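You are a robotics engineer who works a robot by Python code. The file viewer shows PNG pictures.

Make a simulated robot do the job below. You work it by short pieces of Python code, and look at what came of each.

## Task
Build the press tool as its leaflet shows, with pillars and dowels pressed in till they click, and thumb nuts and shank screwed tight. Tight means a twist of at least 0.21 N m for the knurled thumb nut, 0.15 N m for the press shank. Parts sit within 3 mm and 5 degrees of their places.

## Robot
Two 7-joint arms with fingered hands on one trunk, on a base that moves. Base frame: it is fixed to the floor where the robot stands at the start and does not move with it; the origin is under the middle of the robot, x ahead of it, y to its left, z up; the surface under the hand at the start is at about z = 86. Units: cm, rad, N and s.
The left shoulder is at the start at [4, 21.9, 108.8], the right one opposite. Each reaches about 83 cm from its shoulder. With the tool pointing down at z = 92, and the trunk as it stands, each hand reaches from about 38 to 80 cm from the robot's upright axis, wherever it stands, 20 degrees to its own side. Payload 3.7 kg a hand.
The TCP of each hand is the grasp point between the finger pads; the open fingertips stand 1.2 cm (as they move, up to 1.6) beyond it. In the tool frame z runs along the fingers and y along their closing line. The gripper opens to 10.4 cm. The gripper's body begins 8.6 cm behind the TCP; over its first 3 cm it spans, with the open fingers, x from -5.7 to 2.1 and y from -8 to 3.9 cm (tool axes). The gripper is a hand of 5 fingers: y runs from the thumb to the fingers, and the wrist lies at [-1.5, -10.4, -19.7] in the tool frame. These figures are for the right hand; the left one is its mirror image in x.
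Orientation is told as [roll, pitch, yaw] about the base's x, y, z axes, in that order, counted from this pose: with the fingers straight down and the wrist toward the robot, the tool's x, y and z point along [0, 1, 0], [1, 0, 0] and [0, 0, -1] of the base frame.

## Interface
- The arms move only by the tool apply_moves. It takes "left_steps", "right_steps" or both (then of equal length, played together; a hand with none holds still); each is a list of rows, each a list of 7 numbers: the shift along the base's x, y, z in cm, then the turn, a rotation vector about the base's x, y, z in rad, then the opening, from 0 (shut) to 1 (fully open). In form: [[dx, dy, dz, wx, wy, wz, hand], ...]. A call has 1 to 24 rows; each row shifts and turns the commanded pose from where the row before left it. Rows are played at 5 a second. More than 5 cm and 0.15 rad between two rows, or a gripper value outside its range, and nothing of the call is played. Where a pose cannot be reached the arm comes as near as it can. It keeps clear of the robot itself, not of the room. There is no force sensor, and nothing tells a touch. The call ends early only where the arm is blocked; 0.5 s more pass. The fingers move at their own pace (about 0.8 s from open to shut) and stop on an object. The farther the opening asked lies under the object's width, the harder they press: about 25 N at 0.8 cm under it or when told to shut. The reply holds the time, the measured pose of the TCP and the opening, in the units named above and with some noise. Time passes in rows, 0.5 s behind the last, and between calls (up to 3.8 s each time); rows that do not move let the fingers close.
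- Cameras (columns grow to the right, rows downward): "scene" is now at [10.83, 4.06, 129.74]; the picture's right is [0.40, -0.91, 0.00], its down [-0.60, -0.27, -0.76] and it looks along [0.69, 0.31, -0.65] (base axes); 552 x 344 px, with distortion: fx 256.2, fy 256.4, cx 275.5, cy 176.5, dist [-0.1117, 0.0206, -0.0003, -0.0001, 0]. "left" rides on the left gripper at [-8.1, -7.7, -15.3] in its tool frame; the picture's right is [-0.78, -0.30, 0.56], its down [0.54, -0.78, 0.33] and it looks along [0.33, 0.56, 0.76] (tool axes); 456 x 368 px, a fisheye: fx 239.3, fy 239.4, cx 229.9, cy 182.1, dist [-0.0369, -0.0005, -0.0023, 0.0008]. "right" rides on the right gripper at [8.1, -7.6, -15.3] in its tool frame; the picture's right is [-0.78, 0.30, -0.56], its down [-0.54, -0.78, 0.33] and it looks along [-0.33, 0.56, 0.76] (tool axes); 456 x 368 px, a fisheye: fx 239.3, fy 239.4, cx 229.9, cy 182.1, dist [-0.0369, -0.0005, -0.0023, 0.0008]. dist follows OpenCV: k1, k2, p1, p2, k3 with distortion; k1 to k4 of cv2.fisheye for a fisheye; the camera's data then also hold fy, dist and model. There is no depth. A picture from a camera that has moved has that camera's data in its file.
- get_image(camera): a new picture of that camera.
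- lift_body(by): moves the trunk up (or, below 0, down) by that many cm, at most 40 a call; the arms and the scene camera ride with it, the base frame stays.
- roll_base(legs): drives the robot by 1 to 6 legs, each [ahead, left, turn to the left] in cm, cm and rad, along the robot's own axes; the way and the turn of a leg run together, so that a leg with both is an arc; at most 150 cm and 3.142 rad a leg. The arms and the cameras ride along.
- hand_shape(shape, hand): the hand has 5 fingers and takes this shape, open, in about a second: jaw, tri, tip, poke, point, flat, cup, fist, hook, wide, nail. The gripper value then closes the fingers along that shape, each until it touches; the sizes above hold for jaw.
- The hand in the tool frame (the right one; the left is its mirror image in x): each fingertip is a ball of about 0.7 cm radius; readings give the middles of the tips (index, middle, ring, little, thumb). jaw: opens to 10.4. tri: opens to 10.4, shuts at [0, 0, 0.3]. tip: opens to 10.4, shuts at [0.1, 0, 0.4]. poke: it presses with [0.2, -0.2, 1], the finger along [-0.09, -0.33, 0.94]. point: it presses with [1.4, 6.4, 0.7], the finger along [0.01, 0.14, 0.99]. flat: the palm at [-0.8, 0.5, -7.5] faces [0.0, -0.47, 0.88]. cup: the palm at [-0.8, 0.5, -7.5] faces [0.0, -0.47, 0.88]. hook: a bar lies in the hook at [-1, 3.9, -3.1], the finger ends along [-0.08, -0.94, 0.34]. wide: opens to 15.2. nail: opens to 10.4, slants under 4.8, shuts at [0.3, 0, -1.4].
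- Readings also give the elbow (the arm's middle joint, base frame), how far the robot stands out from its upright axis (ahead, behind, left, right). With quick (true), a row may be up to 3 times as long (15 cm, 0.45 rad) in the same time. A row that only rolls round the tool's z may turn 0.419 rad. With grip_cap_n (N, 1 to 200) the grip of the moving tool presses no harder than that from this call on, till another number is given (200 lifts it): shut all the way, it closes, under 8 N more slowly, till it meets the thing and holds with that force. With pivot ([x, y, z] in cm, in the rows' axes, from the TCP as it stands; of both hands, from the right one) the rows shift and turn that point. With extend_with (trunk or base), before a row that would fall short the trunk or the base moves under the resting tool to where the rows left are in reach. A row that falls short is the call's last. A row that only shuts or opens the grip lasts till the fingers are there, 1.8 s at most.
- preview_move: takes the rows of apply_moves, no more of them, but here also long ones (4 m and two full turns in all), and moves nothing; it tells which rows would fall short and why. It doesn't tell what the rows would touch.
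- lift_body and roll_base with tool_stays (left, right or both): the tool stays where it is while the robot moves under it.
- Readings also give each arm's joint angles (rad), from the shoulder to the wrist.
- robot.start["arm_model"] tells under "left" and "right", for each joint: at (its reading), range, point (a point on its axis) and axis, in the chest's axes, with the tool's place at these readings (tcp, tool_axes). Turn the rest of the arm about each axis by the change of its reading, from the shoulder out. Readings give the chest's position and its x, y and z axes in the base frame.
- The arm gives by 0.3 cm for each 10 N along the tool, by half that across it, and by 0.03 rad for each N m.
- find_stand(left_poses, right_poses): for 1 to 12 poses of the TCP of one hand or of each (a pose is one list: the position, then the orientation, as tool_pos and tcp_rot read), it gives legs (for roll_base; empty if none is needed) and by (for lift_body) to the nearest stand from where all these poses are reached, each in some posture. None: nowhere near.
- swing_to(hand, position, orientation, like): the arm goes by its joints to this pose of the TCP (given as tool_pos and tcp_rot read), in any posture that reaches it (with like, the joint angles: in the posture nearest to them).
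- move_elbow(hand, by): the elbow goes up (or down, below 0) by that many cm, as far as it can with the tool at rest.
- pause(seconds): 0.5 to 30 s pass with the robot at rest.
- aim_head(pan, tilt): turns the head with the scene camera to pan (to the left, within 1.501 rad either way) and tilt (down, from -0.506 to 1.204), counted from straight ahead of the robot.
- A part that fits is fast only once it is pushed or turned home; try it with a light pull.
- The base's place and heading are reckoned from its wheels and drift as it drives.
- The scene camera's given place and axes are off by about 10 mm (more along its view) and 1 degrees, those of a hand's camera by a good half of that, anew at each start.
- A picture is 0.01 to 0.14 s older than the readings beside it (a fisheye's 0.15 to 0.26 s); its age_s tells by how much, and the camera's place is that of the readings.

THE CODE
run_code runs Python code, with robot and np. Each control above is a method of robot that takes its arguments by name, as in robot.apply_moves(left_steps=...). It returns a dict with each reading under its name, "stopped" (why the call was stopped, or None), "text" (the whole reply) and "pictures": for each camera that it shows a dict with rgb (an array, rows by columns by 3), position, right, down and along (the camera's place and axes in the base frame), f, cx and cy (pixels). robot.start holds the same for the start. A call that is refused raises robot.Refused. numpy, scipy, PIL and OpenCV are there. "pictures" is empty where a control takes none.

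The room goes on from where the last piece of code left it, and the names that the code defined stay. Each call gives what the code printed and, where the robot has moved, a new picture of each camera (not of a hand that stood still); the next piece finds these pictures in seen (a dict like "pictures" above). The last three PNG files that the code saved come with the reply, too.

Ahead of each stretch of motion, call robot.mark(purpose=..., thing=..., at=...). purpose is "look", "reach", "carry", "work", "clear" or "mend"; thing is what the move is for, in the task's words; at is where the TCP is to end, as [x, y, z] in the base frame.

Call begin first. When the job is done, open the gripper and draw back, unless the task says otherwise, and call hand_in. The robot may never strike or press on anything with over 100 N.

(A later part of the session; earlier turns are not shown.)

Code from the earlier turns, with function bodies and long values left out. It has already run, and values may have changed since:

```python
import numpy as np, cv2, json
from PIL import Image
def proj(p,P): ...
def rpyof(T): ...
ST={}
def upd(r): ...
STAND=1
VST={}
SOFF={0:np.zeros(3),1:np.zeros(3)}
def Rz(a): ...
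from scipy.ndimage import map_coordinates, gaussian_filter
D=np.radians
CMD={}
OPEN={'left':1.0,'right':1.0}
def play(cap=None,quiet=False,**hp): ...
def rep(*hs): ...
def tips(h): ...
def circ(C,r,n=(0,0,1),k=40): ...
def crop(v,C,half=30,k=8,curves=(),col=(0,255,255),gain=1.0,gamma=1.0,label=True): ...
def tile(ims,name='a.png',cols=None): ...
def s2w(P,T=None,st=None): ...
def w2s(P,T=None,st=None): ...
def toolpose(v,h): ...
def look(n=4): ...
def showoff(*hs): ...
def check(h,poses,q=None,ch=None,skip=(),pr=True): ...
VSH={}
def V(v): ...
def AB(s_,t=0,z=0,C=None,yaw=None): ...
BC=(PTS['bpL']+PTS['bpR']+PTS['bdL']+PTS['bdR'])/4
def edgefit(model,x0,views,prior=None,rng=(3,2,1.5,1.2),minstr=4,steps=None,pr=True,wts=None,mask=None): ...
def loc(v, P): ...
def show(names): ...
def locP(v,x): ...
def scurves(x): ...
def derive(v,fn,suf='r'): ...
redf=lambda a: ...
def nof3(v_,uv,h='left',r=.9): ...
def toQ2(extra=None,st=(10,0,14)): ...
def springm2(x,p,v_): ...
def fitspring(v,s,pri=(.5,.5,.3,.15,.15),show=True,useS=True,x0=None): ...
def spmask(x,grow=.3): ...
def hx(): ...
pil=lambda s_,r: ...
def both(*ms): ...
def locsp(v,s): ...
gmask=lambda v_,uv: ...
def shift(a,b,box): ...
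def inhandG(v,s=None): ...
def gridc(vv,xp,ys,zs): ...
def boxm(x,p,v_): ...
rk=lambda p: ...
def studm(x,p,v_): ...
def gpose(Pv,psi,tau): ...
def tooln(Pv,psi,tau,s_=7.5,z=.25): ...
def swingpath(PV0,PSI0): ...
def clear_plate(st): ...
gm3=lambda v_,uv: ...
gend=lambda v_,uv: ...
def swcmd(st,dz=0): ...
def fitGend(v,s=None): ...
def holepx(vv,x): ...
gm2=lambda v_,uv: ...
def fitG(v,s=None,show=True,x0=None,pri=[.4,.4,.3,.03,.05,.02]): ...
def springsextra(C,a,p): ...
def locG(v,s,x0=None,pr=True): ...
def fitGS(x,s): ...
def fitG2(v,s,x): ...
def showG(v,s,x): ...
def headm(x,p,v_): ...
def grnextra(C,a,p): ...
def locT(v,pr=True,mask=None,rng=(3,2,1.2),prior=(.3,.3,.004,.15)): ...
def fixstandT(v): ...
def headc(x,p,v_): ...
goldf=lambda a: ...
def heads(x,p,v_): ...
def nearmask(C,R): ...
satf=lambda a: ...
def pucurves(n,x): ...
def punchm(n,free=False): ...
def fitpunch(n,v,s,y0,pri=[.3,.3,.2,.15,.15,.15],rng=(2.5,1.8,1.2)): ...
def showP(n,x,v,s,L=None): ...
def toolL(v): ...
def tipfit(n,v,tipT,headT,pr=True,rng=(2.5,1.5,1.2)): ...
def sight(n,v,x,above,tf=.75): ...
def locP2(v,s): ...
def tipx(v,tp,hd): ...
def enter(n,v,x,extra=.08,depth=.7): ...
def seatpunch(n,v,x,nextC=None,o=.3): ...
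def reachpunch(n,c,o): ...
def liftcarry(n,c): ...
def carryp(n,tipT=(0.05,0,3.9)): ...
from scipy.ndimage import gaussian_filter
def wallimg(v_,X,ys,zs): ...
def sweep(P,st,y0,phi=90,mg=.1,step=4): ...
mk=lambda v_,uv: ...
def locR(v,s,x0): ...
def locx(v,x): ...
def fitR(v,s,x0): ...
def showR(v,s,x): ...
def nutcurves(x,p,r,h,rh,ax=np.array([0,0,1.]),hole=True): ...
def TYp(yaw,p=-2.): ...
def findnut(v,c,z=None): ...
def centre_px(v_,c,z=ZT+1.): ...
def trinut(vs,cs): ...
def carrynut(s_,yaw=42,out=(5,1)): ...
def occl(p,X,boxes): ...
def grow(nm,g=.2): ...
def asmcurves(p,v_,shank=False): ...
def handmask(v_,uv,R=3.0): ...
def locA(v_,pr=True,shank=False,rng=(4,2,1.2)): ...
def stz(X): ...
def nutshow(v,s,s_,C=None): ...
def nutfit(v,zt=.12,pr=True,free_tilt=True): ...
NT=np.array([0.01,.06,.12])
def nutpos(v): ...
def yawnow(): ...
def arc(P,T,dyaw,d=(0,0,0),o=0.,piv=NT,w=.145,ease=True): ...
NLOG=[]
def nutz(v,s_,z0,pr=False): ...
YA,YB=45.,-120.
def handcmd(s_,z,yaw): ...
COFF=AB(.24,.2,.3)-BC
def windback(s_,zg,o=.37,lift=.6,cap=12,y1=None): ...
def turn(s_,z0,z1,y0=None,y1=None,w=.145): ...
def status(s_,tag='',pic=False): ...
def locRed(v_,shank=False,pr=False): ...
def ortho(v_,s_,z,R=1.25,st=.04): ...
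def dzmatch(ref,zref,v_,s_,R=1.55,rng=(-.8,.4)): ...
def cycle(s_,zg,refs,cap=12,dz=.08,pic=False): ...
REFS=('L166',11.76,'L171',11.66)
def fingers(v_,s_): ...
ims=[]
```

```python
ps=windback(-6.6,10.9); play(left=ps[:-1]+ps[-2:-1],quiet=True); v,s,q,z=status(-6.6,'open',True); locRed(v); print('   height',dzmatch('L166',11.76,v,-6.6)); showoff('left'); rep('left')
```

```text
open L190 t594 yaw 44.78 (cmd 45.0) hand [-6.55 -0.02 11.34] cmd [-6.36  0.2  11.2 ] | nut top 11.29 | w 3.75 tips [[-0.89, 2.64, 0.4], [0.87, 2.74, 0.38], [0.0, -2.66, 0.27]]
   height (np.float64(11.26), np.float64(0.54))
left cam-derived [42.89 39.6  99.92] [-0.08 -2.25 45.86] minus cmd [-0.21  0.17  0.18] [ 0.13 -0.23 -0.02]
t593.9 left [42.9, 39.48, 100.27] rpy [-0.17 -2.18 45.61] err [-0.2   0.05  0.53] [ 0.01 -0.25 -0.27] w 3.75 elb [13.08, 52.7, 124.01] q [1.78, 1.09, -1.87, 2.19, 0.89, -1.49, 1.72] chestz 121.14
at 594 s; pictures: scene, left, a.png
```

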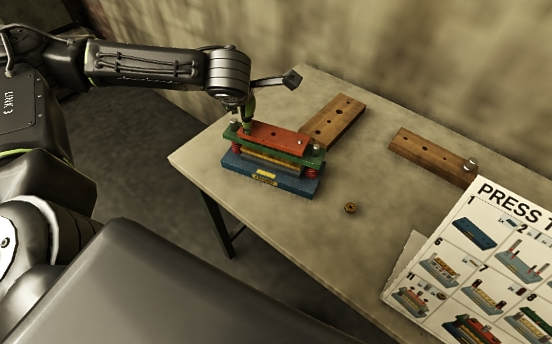

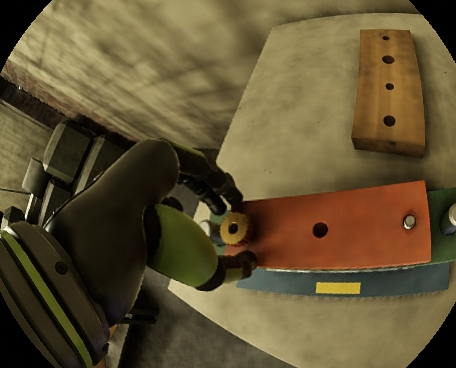

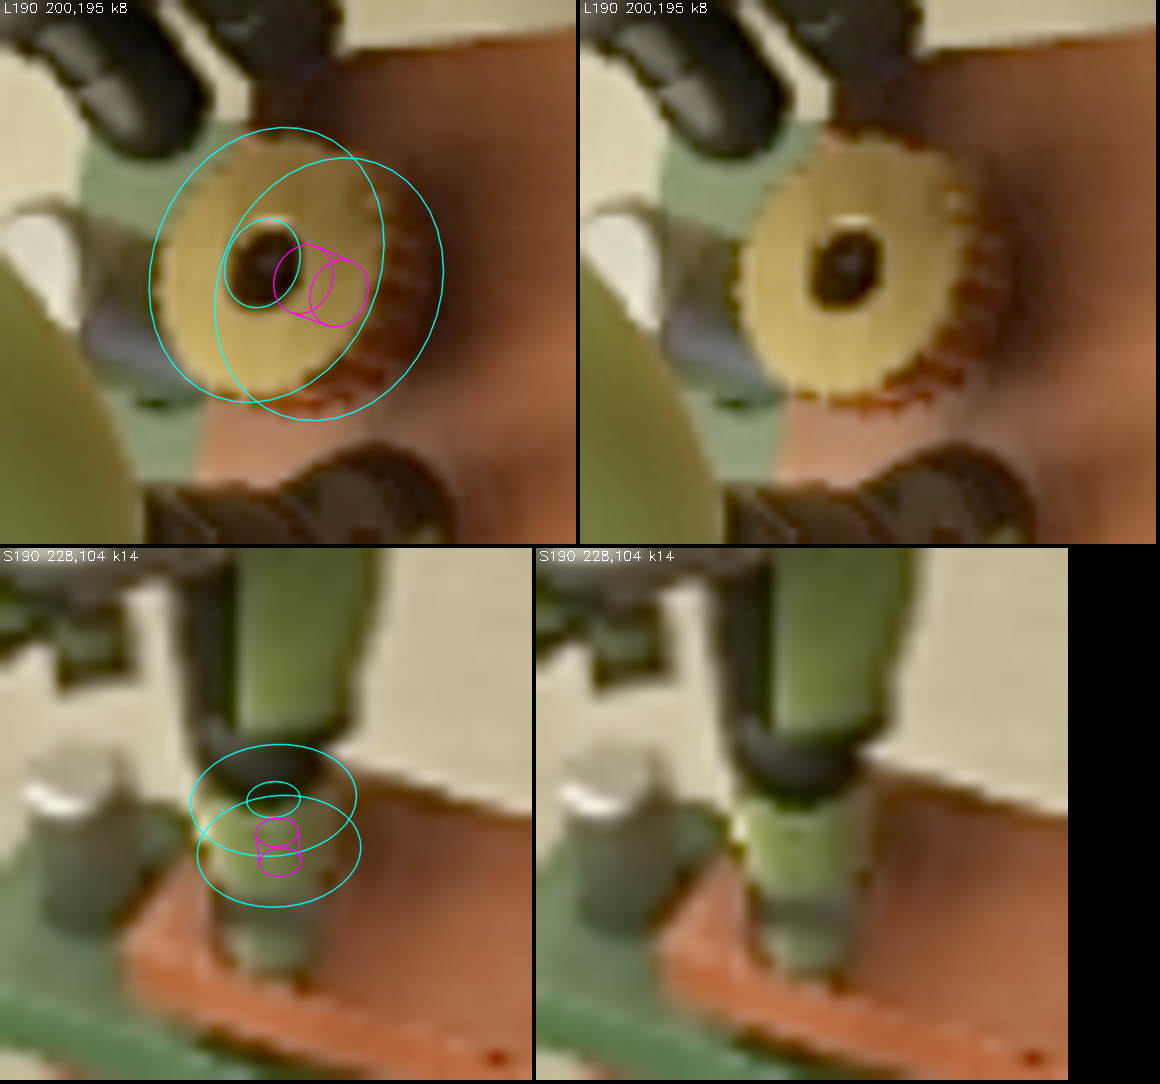

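```python
def ringsig(v_,s_,z,r,th,ch=None):
    X=AB(s_,0,z)+r*np.c_[np.cos(th),np.sin(th),0*th]; uv=proj(V(v_),X); g=np.log(np.asarray(V(v_)['rgb'],float).mean(2)+10); return map_coordinates(g,[uv[:,1],uv[:,0]],order=3)
def unwrapnut(v_,s_,z,span=85):
    d=V(v_)['position']-AB(s_,0,z); a0=np.arctan2(d[1],d[0]); th=a0+D(np.arange(-span,span+.1,.5))
    rows=[ringsig(v_,s_,z,r,th) for r in np.arange(1.0,1.4,.04)]+[ringsig(v_,s_,z-dz,1.4,th) for dz in np.arange(0,1.0,.04)]
    return np.array(rows),th
ims=[]
for v_,z in(('L190',11.26),('L188',11.32),('L189',11.27),('L187',11.3),('L170',11.7),('L169',11.68)):
    I,th=unwrapnut(v_,-6.6,z); J=I-gaussian_filter(I,(0,20)); ims.append(np.repeat(np.clip(128+J*300,0,255).astype(np.uint8)[...,None],3,2).repeat(3,0).repeat(3,1))
    Ns=np.arange(14,40); w=np.hanning(len(th)); pw=[np.abs((J[6:26]*w*np.exp(-1j*n*th)).sum(1)).mean() for n in Ns]; print(v_,Ns[np.argmax(pw)],np.round(pw,1))
tile(ims,cols=1)
```

```text
L190 23 [2.7 4.  4.2 3.8 4.1 5.  5.9 7.  7.9 7.9 6.4 3.5 2.1 3.5 4.7 4.5 3.7 2.8 2.1 1.6 1.3 1.  0.8 0.7 0.9 1. ]
L188 25 [3.7 3.3 2.8 3.1 3.3 3.  2.5 2.6 4.2 6.3 7.9 8.4 7.4 5.5 3.5 2.1 1.6 2.  2.3 2.2 1.8 1.5 1.4 1.6 1.7 1.6]
L189 24 [ 4.6  5.2  5.5  5.7  6.9  8.7 10.4 12.6 15.2 17.4 18.5 18.4 17.2 15.2 13.1 10.6  8.1  5.7  4.   3.3  2.8  2.5  2.4  2.   1.4  1. ]
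L187 22 [ 5.5  5.1  6.5  8.1 10.3 12.2 13.9 15.8 16.6 16.1 15.  13.7 12.5 11.1  9.1  6.6  4.4  3.   2.3  2.   1.9  1.9  2.   2.1  1.9  1.8]
L170 21 [ 5.6  5.5  5.9  6.2  7.4  9.9 12.4 13.3 12.5 11.2 10.6 10.   8.8  7.2  5.9  5.3  5.1  4.7  3.8  2.9  2.5  2.3  2.1  1.7  1.1  0.8]
L169 21 [4.1 3.3 4.3 5.8 6.9 8.2 9.4 9.8 9.3 8.6 8.6 8.7 8.4 7.6 6.5 5.4 4.4 3.7 3.1 2.7 2.3 2.1 2.  1.8 1.5 1.3]
at 594 s; pictures: a.png
```

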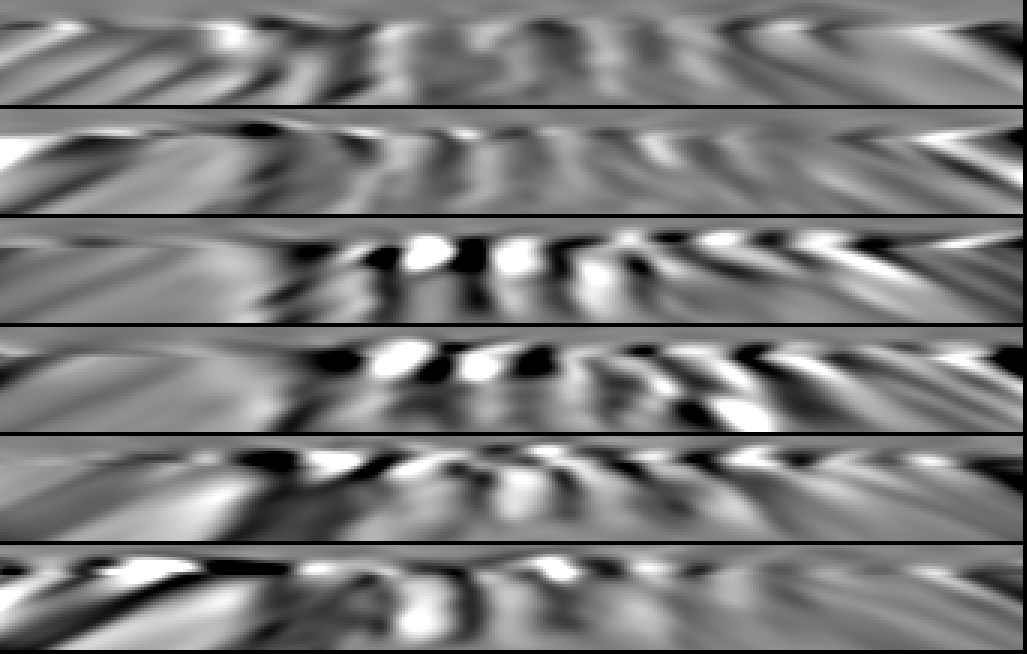

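```python
def teeth(v_,s_,z):
    I,th=unwrapnut(v_,s_,z,55); J=I-gaussian_filter(I,(0,20)); w=np.hanning(len(th)); c=(J[6:24]*w*np.exp(-24j*th)).sum(1).mean(); return -np.degrees(np.angle(c))/24%15,abs(c)
def slipshow(vs,s_,z):
    tile([crop(v_,(238,229),(24,22),10,gamma=.6) for v_ in vs],'b.png'); print('teeth (world deg mod 15)',[tuple(np.round(teeth(v_,s_,z),1)) for v_ in vs])
P,T=handcmd(-6.6,11.12,YA); play(left=[(P,T,.37),(P,T,0.)],cap=12,quiet=True); v,s,q,z=status(-6.6,'grip')
p2=turn(-6.6,11.12,11.08,YA,-112.5); play(left=p2+p2[-1:],quiet=True); v1,s,q,z=status(-6.6,'-112'); locRed(v1); print('   height',dzmatch('L189',11.25,v1,-6.6))
p2=turn(-6.6,11.08,11.08,-112.5,-120); play(left=p2+p2[-1:],quiet=True); v2,s,q,z=status(-6.6,'end',True); locRed(v2); print('   height',dzmatch('L189',11.25,v2,-6.6))
slipshow(['L187','L189',v1,v2],-6.6,11.23)
```

```text
grip L191 t595 yaw 44.63 (cmd 45.0) hand [-6.61  0.06 11.54] cmd [-6.36  0.2  11.42] | nut top 11.19 | w 2.20 tips [[-0.86, 1.64, 0.39], [0.91, 1.8, 0.51], [-0.11, -1.76, 0.29]]
-112 L192 t600 yaw -111.46 (cmd -112.5) hand [-6.74 -0.06 11.88] cmd [-6.36  0.2  11.38] | nut top 11.18 | w 2.11 tips [[-0.9, 1.68, 0.31], [0.94, 1.71, 0.26], [-0.1, -1.75, 0.26]]
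   height (np.float64(11.23), np.float64(0.37))
end L193 t600 yaw -118.95 (cmd -120.0) hand [-6.76 -0.02 11.91] cmd [-6.36  0.2  11.38] | nut top 11.17 | w 2.07 tips [[-0.9, 1.68, 0.31], [0.94, 1.71, 0.26], [-0.04, -1.71, 0.36]]
   height (np.float64(11.23), np.float64(0.4))
teeth (world deg mod 15) [(np.float64(11.1), np.float64(11.6)), (np.float64(14.7), np.float64(15.2)), (np.float64(12.3), np.float64(5.2)), (np.float64(10.8), np.float64(10.9))]
at 600 s; pictures: scene, left, a.png, b.png
```

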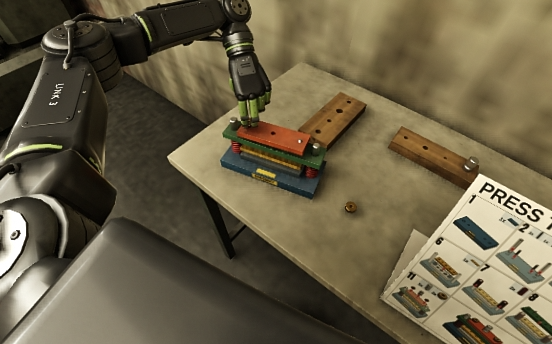

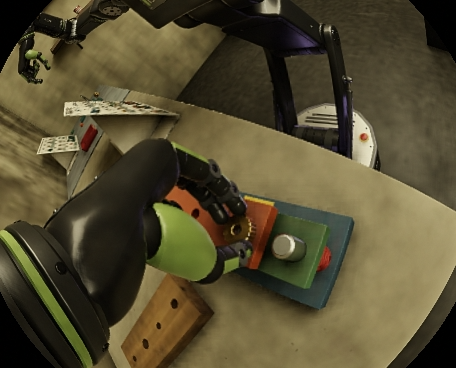

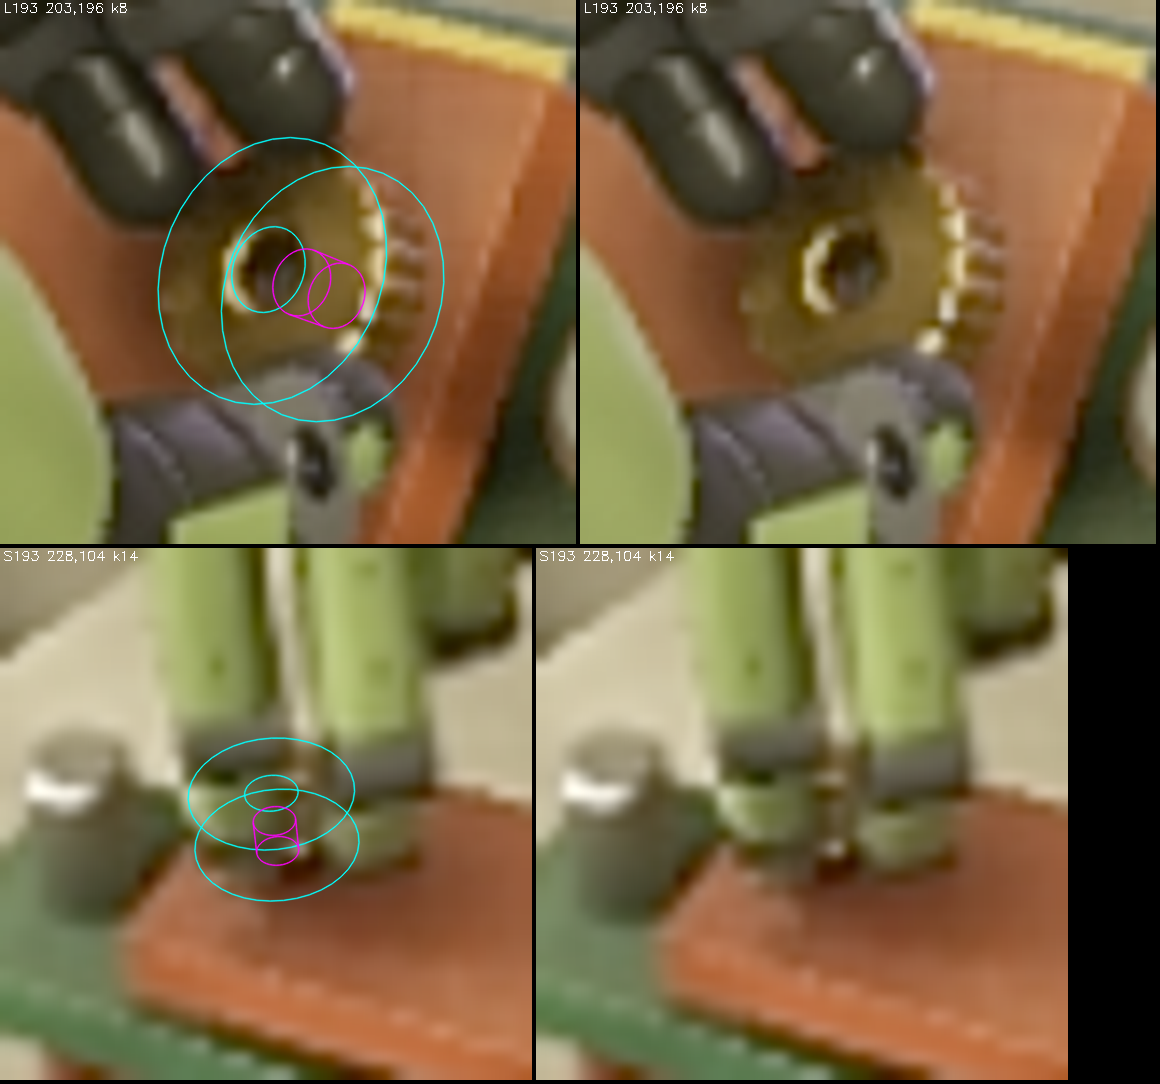

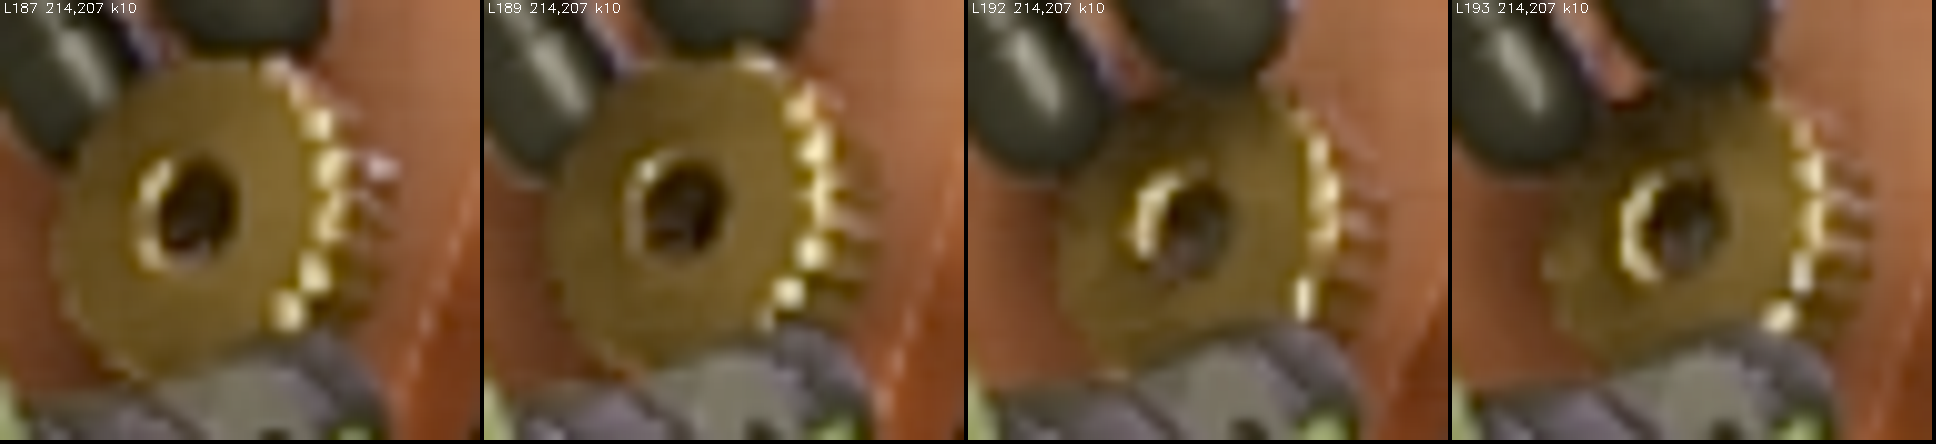

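```python
P,T=CMD['left']; play(left=[(P+[0,0,.5],T,.3),(P+[0,0,1.6],T,.42)],quiet=True)
upd(robot.hand_shape(shape='nail',hand='left')); OPEN['left']=1.0; tips('left'); rep('left')
NTt=NT.copy(); NTn=np.array([-.25,-.08,-1.45])     # NTn: middle between the nail tips
def handcmd(s_,z,yaw):
    T=TYp(yaw,PIT); P,T=w2s(AB(s_,0,z)+COFF-T@NT,T); return P,T
NT=NTn; PIT=-1.5
P,T=CMD['left']; z0=stz(s2w(P+T@NT))[2]-.3; print(z0)
n=21; pr=np.ones(n); pr[[0,-1]]=.5; u=np.cumsum(pr)/pr.sum()
zz=np.interp(np.arange(n),[0,5,12,n-1],[z0,z0-.8,12.2,11.7]); oo=np.interp(np.arange(n),[0,4],[.8,.39])
ps=[handcmd(-6.6,z_,YB+(YA-YB)*f)+(o_,) for f,z_,o_ in zip(u,zz,oo)]+[handcmd(-6.6,z_,YA)+(.39,) for z_ in(11.35,11.1,11.1)]
check('left',ps,skip=('studL',)); print(zz.round(1))
```

```text
left nail [[-0.02, 5.77, 0.32], [0.91, -0.45, -4.25], [2.48, -0.69, -5.58], [3.63, -0.83, -6.13], [0.09, -5.88, 0.16]]
t602.1 left [42.93, 39.5, 101.98] rpy [  -0.11   -2.12 -119.18] err [-0.23 -0.04  0.46] [-0.05  0.16 -0.06] w 9.91 elb [20.1, 49.6, 123.02] q [1.67, 0.84, -1.74, 1.22, 2.3, -1.78, -1.93] chestz 120.81
14.244157668881623
left 24 rows; clear: leaf 29.0(cam,23), pilL 2.7(hand,23) | margin 0.28 j6 | end q [ 1.77  1.09 -1.92  2.17  0.87 -1.45  1.73] phi 100 elb [ 13.  52. 124.] miss 0.0
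[14.2 14.1 13.9 13.8 13.6 13.4 13.3 13.1 12.9 12.7 12.6 12.4 12.2 12.1 12.1 12.  12.  11.9 11.8 11.8 11.7]
at 602 s; pictures: scene, left
```

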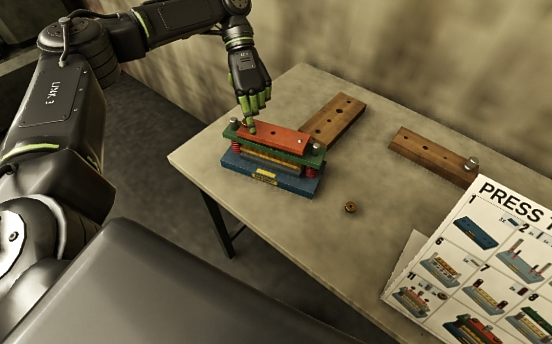

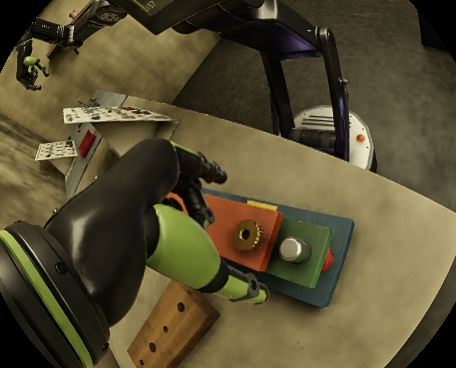

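```python
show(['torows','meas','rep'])
for v_,yw,q,cm,*_ in NLOG[14:]:
    st=VST[v_]; print(v_,'yaw %.0f'%yw,'cmd z %.2f'%(cm[2]+.12),'reading %.2f'%(st['left_tool_pos'][2]-BC[2]),'diff %.2f'%(st['left_tool_pos'][2]-BC[2]-cm[2]-.12),'loc %.2f'%(q[2]+.12),'chest',st['chest position'][2])
print(ST['text'][:1500])
k=look(); showoff('left'); v='L%d'%k; locRed(v,pr=True); Pl,Tl=toolL(v); print(stz(Pl),stz(s2w(CMD['left'][0])))
y=nutz(v,-6.6,11.2); print(y)
tile([crop(v,AB(-6.6,0,10.8),(30,28),10,lambda p:[circ(AB(-6.6,0,y[0]),1.33),circ(AB(-6.6,0,9.9),1.4)],gamma=.6),crop(v,AB(-6.6,0,10.8),(30,28),10,gamma=.6),crop('S%d'%k,AB(-6.6,0,10.8),(20,20),14,gamma=.6)])
```

```text
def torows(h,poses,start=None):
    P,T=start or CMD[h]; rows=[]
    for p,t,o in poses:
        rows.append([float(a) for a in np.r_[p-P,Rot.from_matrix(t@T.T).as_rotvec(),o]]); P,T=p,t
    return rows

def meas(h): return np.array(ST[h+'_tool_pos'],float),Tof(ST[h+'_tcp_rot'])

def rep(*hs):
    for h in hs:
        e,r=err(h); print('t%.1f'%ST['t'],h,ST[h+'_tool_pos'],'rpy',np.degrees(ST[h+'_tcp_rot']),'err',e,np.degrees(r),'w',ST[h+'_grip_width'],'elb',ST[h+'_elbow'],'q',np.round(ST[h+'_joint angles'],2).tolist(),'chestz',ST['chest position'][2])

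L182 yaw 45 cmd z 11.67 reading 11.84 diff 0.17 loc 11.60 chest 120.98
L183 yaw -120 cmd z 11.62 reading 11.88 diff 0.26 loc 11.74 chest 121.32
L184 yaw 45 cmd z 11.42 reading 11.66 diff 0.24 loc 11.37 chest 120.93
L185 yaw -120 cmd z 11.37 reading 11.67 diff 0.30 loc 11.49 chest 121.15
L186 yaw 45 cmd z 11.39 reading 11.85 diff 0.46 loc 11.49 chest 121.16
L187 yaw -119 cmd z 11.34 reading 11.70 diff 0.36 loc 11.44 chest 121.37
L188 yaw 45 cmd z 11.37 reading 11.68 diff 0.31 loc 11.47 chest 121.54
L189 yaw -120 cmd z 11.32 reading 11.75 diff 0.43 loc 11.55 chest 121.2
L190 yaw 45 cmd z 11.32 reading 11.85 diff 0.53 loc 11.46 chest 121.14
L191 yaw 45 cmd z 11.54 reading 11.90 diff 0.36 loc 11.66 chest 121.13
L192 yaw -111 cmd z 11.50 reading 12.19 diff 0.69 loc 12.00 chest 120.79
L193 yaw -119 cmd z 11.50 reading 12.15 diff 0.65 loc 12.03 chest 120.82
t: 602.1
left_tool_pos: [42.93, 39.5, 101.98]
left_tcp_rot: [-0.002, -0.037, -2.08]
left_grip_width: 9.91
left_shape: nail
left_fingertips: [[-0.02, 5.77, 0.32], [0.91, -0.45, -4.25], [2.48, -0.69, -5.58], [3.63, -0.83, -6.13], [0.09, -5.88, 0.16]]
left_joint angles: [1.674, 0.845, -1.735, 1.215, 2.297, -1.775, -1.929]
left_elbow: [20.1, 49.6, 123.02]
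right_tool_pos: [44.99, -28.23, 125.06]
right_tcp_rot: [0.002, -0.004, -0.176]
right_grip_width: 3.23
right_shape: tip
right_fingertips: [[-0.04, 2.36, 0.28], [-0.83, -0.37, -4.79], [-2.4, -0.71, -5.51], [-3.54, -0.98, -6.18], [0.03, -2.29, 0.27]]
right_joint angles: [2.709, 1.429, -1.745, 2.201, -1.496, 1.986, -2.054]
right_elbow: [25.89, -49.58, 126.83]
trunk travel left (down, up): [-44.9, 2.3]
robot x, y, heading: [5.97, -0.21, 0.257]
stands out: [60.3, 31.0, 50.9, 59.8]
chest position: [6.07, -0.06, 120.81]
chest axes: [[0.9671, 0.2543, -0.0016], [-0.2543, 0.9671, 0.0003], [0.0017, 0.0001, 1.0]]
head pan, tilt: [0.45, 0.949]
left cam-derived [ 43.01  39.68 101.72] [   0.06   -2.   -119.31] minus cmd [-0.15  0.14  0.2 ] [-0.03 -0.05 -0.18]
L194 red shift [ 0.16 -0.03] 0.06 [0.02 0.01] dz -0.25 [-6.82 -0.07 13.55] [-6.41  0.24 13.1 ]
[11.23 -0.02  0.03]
at 602 s; pictures: a.png
```

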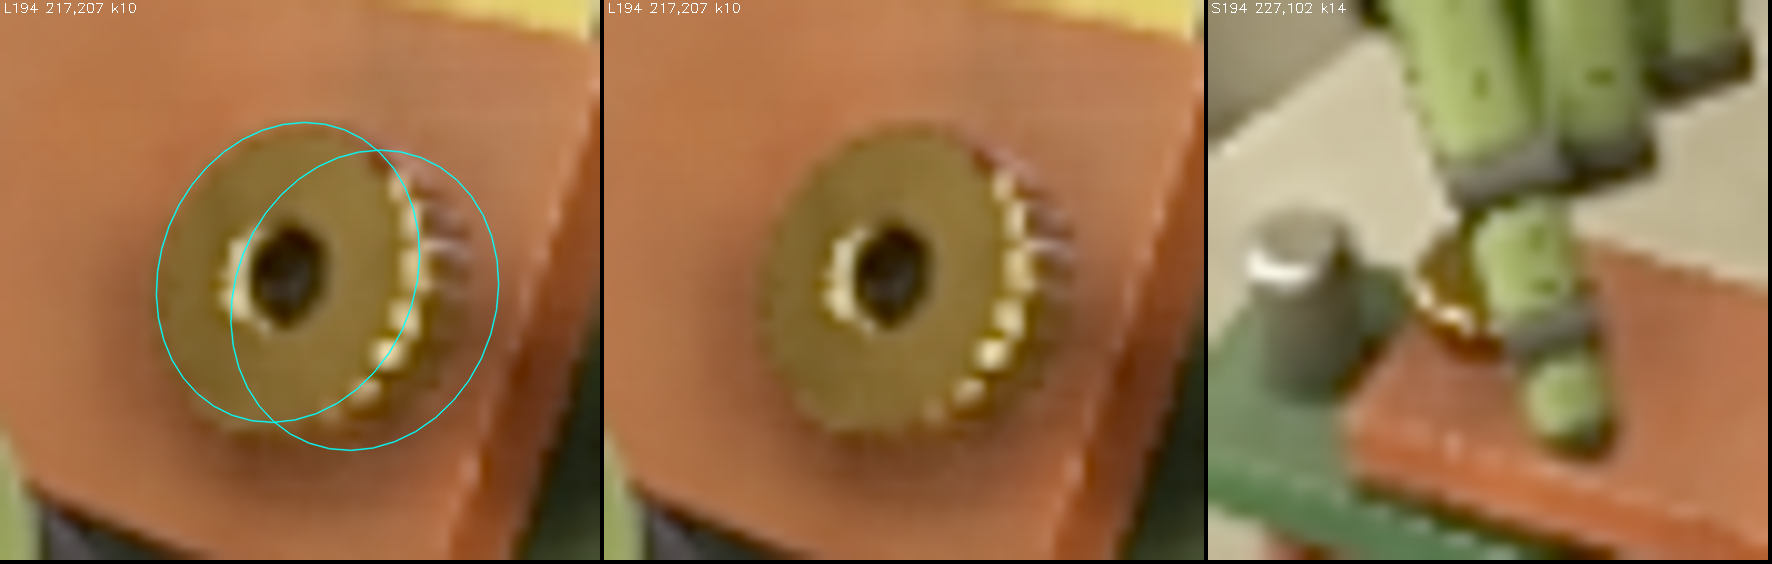

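```python
COFF=AB(.22,.22,-.2)-BC
def zcmd(): P,T=CMD['left']; return stz(s2w(P+T@NT)-COFF)[2]
z0=zcmd(); zz=np.interp(np.arange(n),[0,5,12,n-1],[z0,z0-1.1,12.3,11.7])
ps=[handcmd(-6.6,z_,YB+(YA-YB)*f)+(o_,) for f,z_,o_ in zip(u,zz,oo)]+[handcmd(-6.6,z_,YA)+(.39,) for z_ in(11.45,11.3,11.3)]
play(left=ps); v,s,q,z=status(-6.6,'open',True); locRed(v); print('   height',dzmatch('L190',11.26,v,-6.6))
```

```text
t607.4 left [42.89, 39.73, 98.51] rpy [ 0.   -1.55 45.89] err [-0.17 -0.04  0.43] [ 0.03 -0.03  0.02] w 4.16 elb [12.76, 52.59, 123.43] q [1.76, 1.09, -1.9, 2.17, 0.87, -1.46, 1.73] chestz 121.25
open L195 t607 yaw 44.50 (cmd 45.0) hand [-6.64  0.11 11.22] cmd [-6.38  0.22 11.1 ] | nut top 11.10 | w 4.16 tips [[-0.11, 2.71, -1.37], [0.91, -0.46, -4.68], [-0.09, -2.85, -1.5]]
   height (np.float64(11.14), np.float64(0.35))
at 607 s; pictures: scene, left, a.png
```

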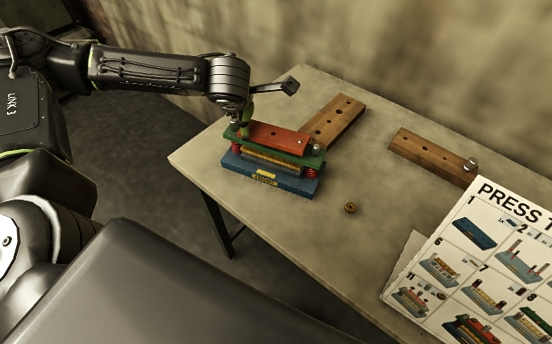

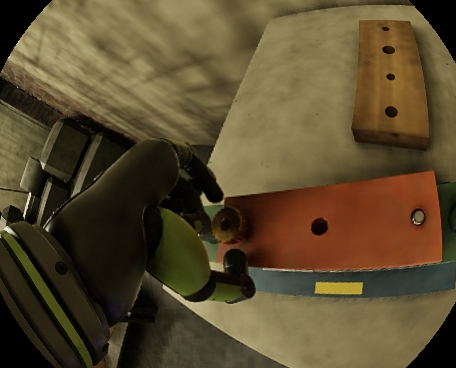

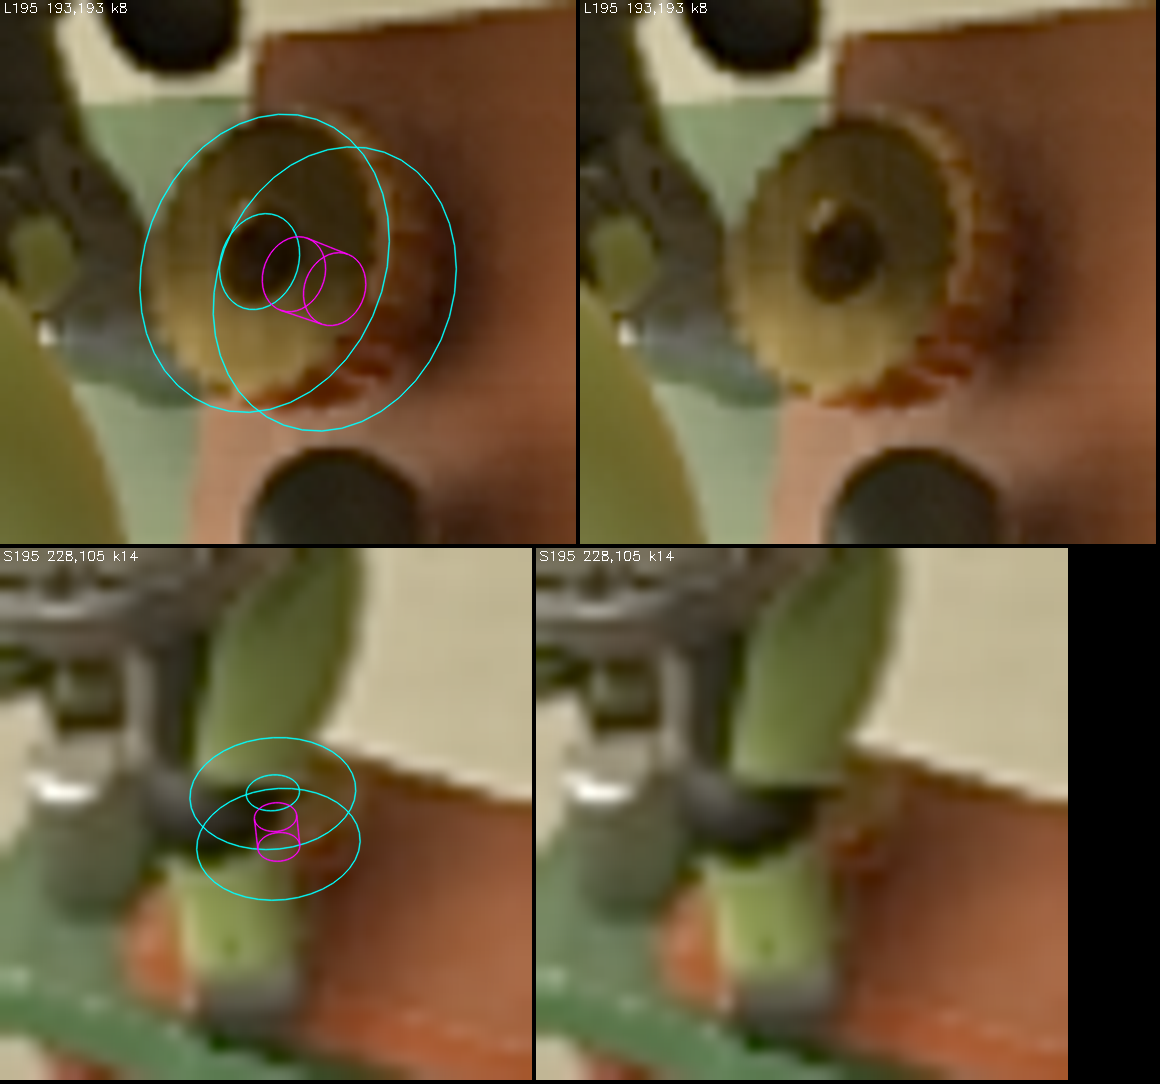

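```python
COFF=AB(.25,.13,-.12)-BC
ZG=10.88
P,T=handcmd(-6.6,ZG,YA); play(left=[(P+[0,0,.15],T,.39),(P,T,.39),(P,T,0.)]+[(P,T,0.)]*4,cap=200,quiet=True); v0,s,q,z=status(-6.6,'grip'); locRed(v0)
p2=turn(-6.6,ZG,ZG,YA,YA-22.5,w=.1); play(left=p2+p2[-1:]*2,quiet=True); v1,s,q,z=status(-6.6,'22',True); locRed(v1)
def slipshow(vs,s_,z,c=(229,226)):
    tile([crop(v_,c,(30,36),8,gamma=.55) for v_ in vs],'b.png'); print('teeth (world deg mod 15)',[tuple(np.round(teeth(v_,s_,z),1).tolist()) for v_ in vs])
slipshow(['L195',v0,v1],-6.6,11.17)
```

```text
grip L196 t610 yaw 44.77 (cmd 45.0) hand [-6.81 -0.06 10.91] cmd [-6.35  0.13 10.76] | nut top 11.21 | w 2.01 tips [[-0.3, 1.66, -1.33], [0.85, -0.17, -5.89], [-0.14, -1.91, -1.5]]
22 L197 t612 yaw 22.70 (cmd 22.5) hand [-6.93 -0.02 10.9 ] cmd [-6.35  0.13 10.76] | nut top 11.23 | w 1.98 tips [[-0.3, 1.66, -1.33], [0.85, -0.17, -5.89], [-0.29, -1.79, -1.46]]
teeth (world deg mod 15) [(2.3, 3.2), (3.6, 7.6), (1.4, 2.7)]
at 612 s; pictures: scene, left, a.png, b.png
```

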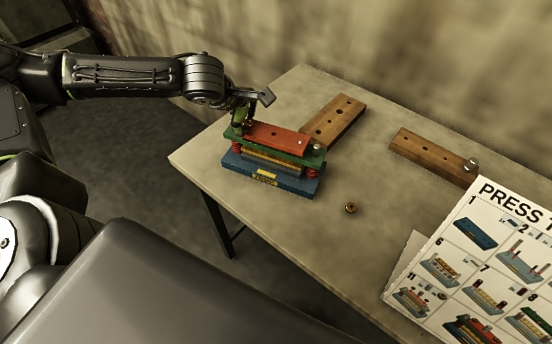

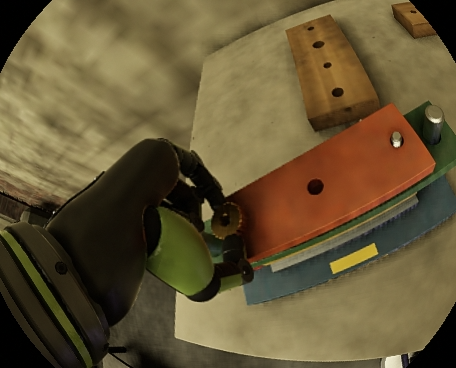

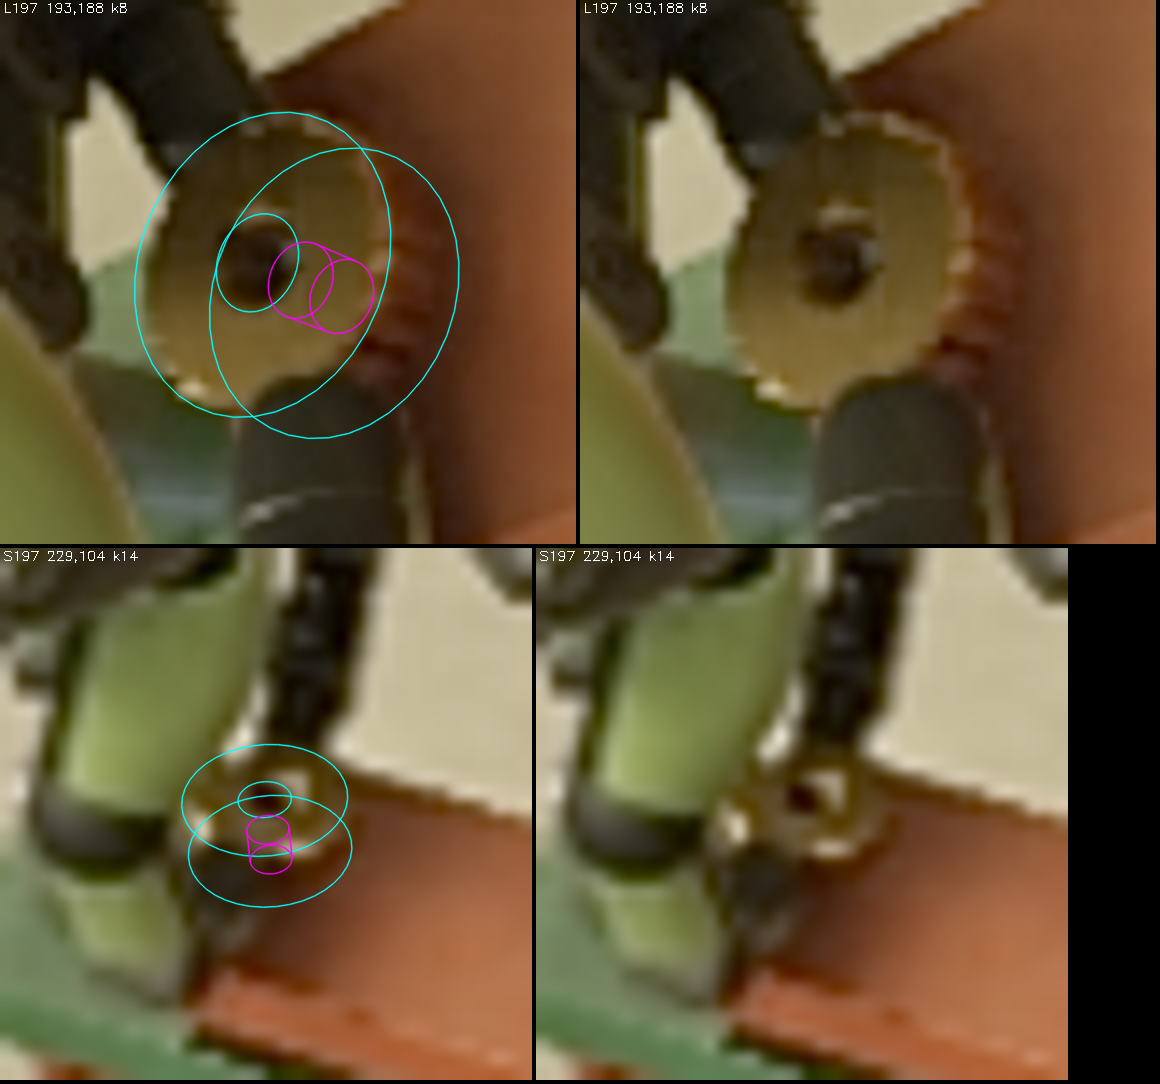

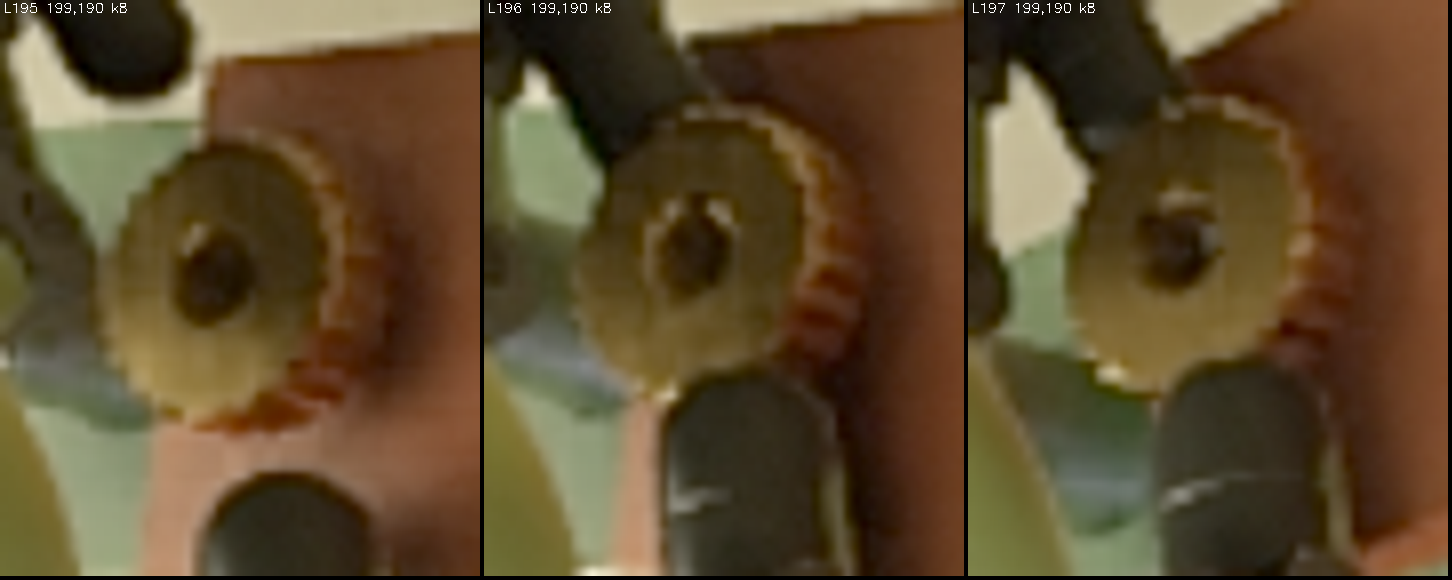

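```python
rep('left'); tips('left')
k=look(8); v='L%d'%k; showoff('left')
def yawloc(v_):
    locA(v_,pr=False,rng=(4,2,1.2,1.0)); P,T=toolpose(v_,'left'); return np.degrees(rpyof(Rz(-VSH[v_][1])@T)[2])
for v_,c_ in(('L195',45),('L196',45),('L197',22.5),(v,22.5),('L190',45),('L191',45),('L188',45),('L168',42.1),('L169',-7.9)):
    print(v_,'loc-cmd %.2f'%(yawloc(v_)-c_),'sd %.2f'%np.degrees(edgefit.sd[2]),'reading-cmd %.2f'%(np.degrees(VST[v_]['left_tcp_rot'][2]+SOFF[STAND][2])-c_),'cam-cmd %.2f'%(np.degrees(rpyof(toolpose(v_,'left')[1])[2])-c_))
ims=[]
for v_ in('L195','L196','L197',v):
    locRed(v_); I,th=unwrapnut(v_,-6.6,11.2,55); J=I-gaussian_filter(I,(0,20)); im=np.repeat(np.clip(128+J*500,0,255).astype(np.uint8)[...,None],3,2).repeat(4,0).repeat(4,1)
    x0=int(round((np.degrees(th[0])%360-180)*8)); c=np.zeros((im.shape[0],1500,3),np.uint8); print(v_,np.degrees(th[0])%360); x0=max(0,x0); c[:,x0:x0+im.shape[1]]=im[:,:1500-x0]; ims.append(c)
tile(ims,cols=1)
```

```text
t611.9 left [42.88, 40.1, 98.21] rpy [ 0.   -1.55 23.38] err [-0.2   0.37  0.47] [ 0.02 -0.04  0.  ] w 1.98 elb [8.39, 53.71, 122.88] q [1.78, 1.23, -1.94, 2.18, 0.87, -1.14, 1.3] chestz 120.96
left nail [[-0.3, 1.66, -1.33], [0.85, -0.17, -5.89], [2.54, -0.52, -6.49], [3.76, -0.5, -7.13], [-0.29, -1.79, -1.46]]
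left cam-derived [43.1  39.96 97.94] [-0.08 -1.42 23.51] minus cmd [0.02 0.24 0.21] [-0.1   0.04  0.13]
L195 loc-cmd -0.53 sd 0.05 reading-cmd 0.02 cam-cmd -0.05
L196 loc-cmd -0.22 sd 0.06 reading-cmd 0.02 cam-cmd 0.02
L197 loc-cmd 0.21 sd 0.04 reading-cmd 0.00 cam-cmd 0.20
L198 loc-cmd 0.03 sd 0.04 reading-cmd 0.00 cam-cmd 0.13
L190 loc-cmd -0.20 sd 0.05 reading-cmd -0.27 cam-cmd -0.02
L191 loc-cmd -0.36 sd 0.05 reading-cmd -0.27 cam-cmd -0.19
L188 loc-cmd -0.28 sd 0.05 reading-cmd -0.15 cam-cmd -0.14
L168 loc-cmd -0.05 sd 0.05 reading-cmd -0.00 cam-cmd 0.06
L169 loc-cmd 0.94 sd 0.04 reading-cmd -0.20 cam-cmd -0.17
L195 214.82447630100688
L196 213.78899911388427
L197 191.1351990900966
L198 191.35551376024253
at 615 s; pictures: a.png
```

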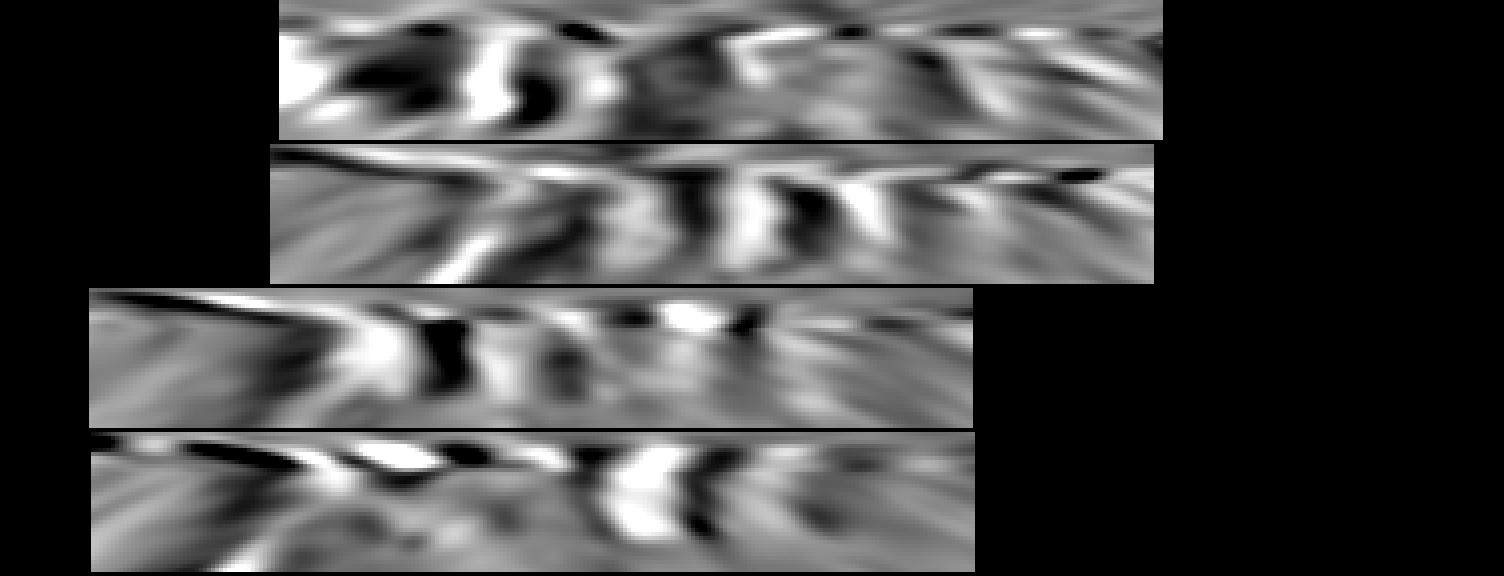

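```python
k=look(6); v='L%d'%k; s='S%d'%k; locA(v); locA('L198'); locA('L197')
for v_ in('L197','L198',v): print(v_,stz(loc(v_,toolpose(v_,'left')[0]+toolpose(v_,'left')[1]@NT)).round(2),nutz(v_,-6.6,11.2).round(2))
tile([crop(v_,(229,226),(36,42),7,gamma=.55) for v_ in('L197','L198',v)]+[crop(v_,AB(-6.6,0,10.8),(18,18),14,gamma=.55) for v_ in('S197','S198',s)],cols=3)
Image.fromarray(V(v)['rgb'].astype(np.uint8)).resize((912,736),Image.BICUBIC).save('c.png')
```

```text
locA L199 [ 0.3  -0.15 -0.02] 0.09 deg n 158 sd [0.01 0.01 0.02]
locA L198 [ 0.3  -0.15 -0.02] 0.08 deg n 159 sd [0.01 0.01 0.02]
locA L197 [ 0.32 -0.23  0.08] -0.00 deg n 157 sd [0.01 0.01 0.01]
L197 [-6.93 -0.02 10.9 ] [11.23  0.02  0.02]
L198 [-6.81 -0.02 10.98] [11.22  0.02  0.02]
L199 [-6.8  -0.02 10.99] [11.22  0.02  0.03]
at 615 s; pictures: a.png, c.png
```

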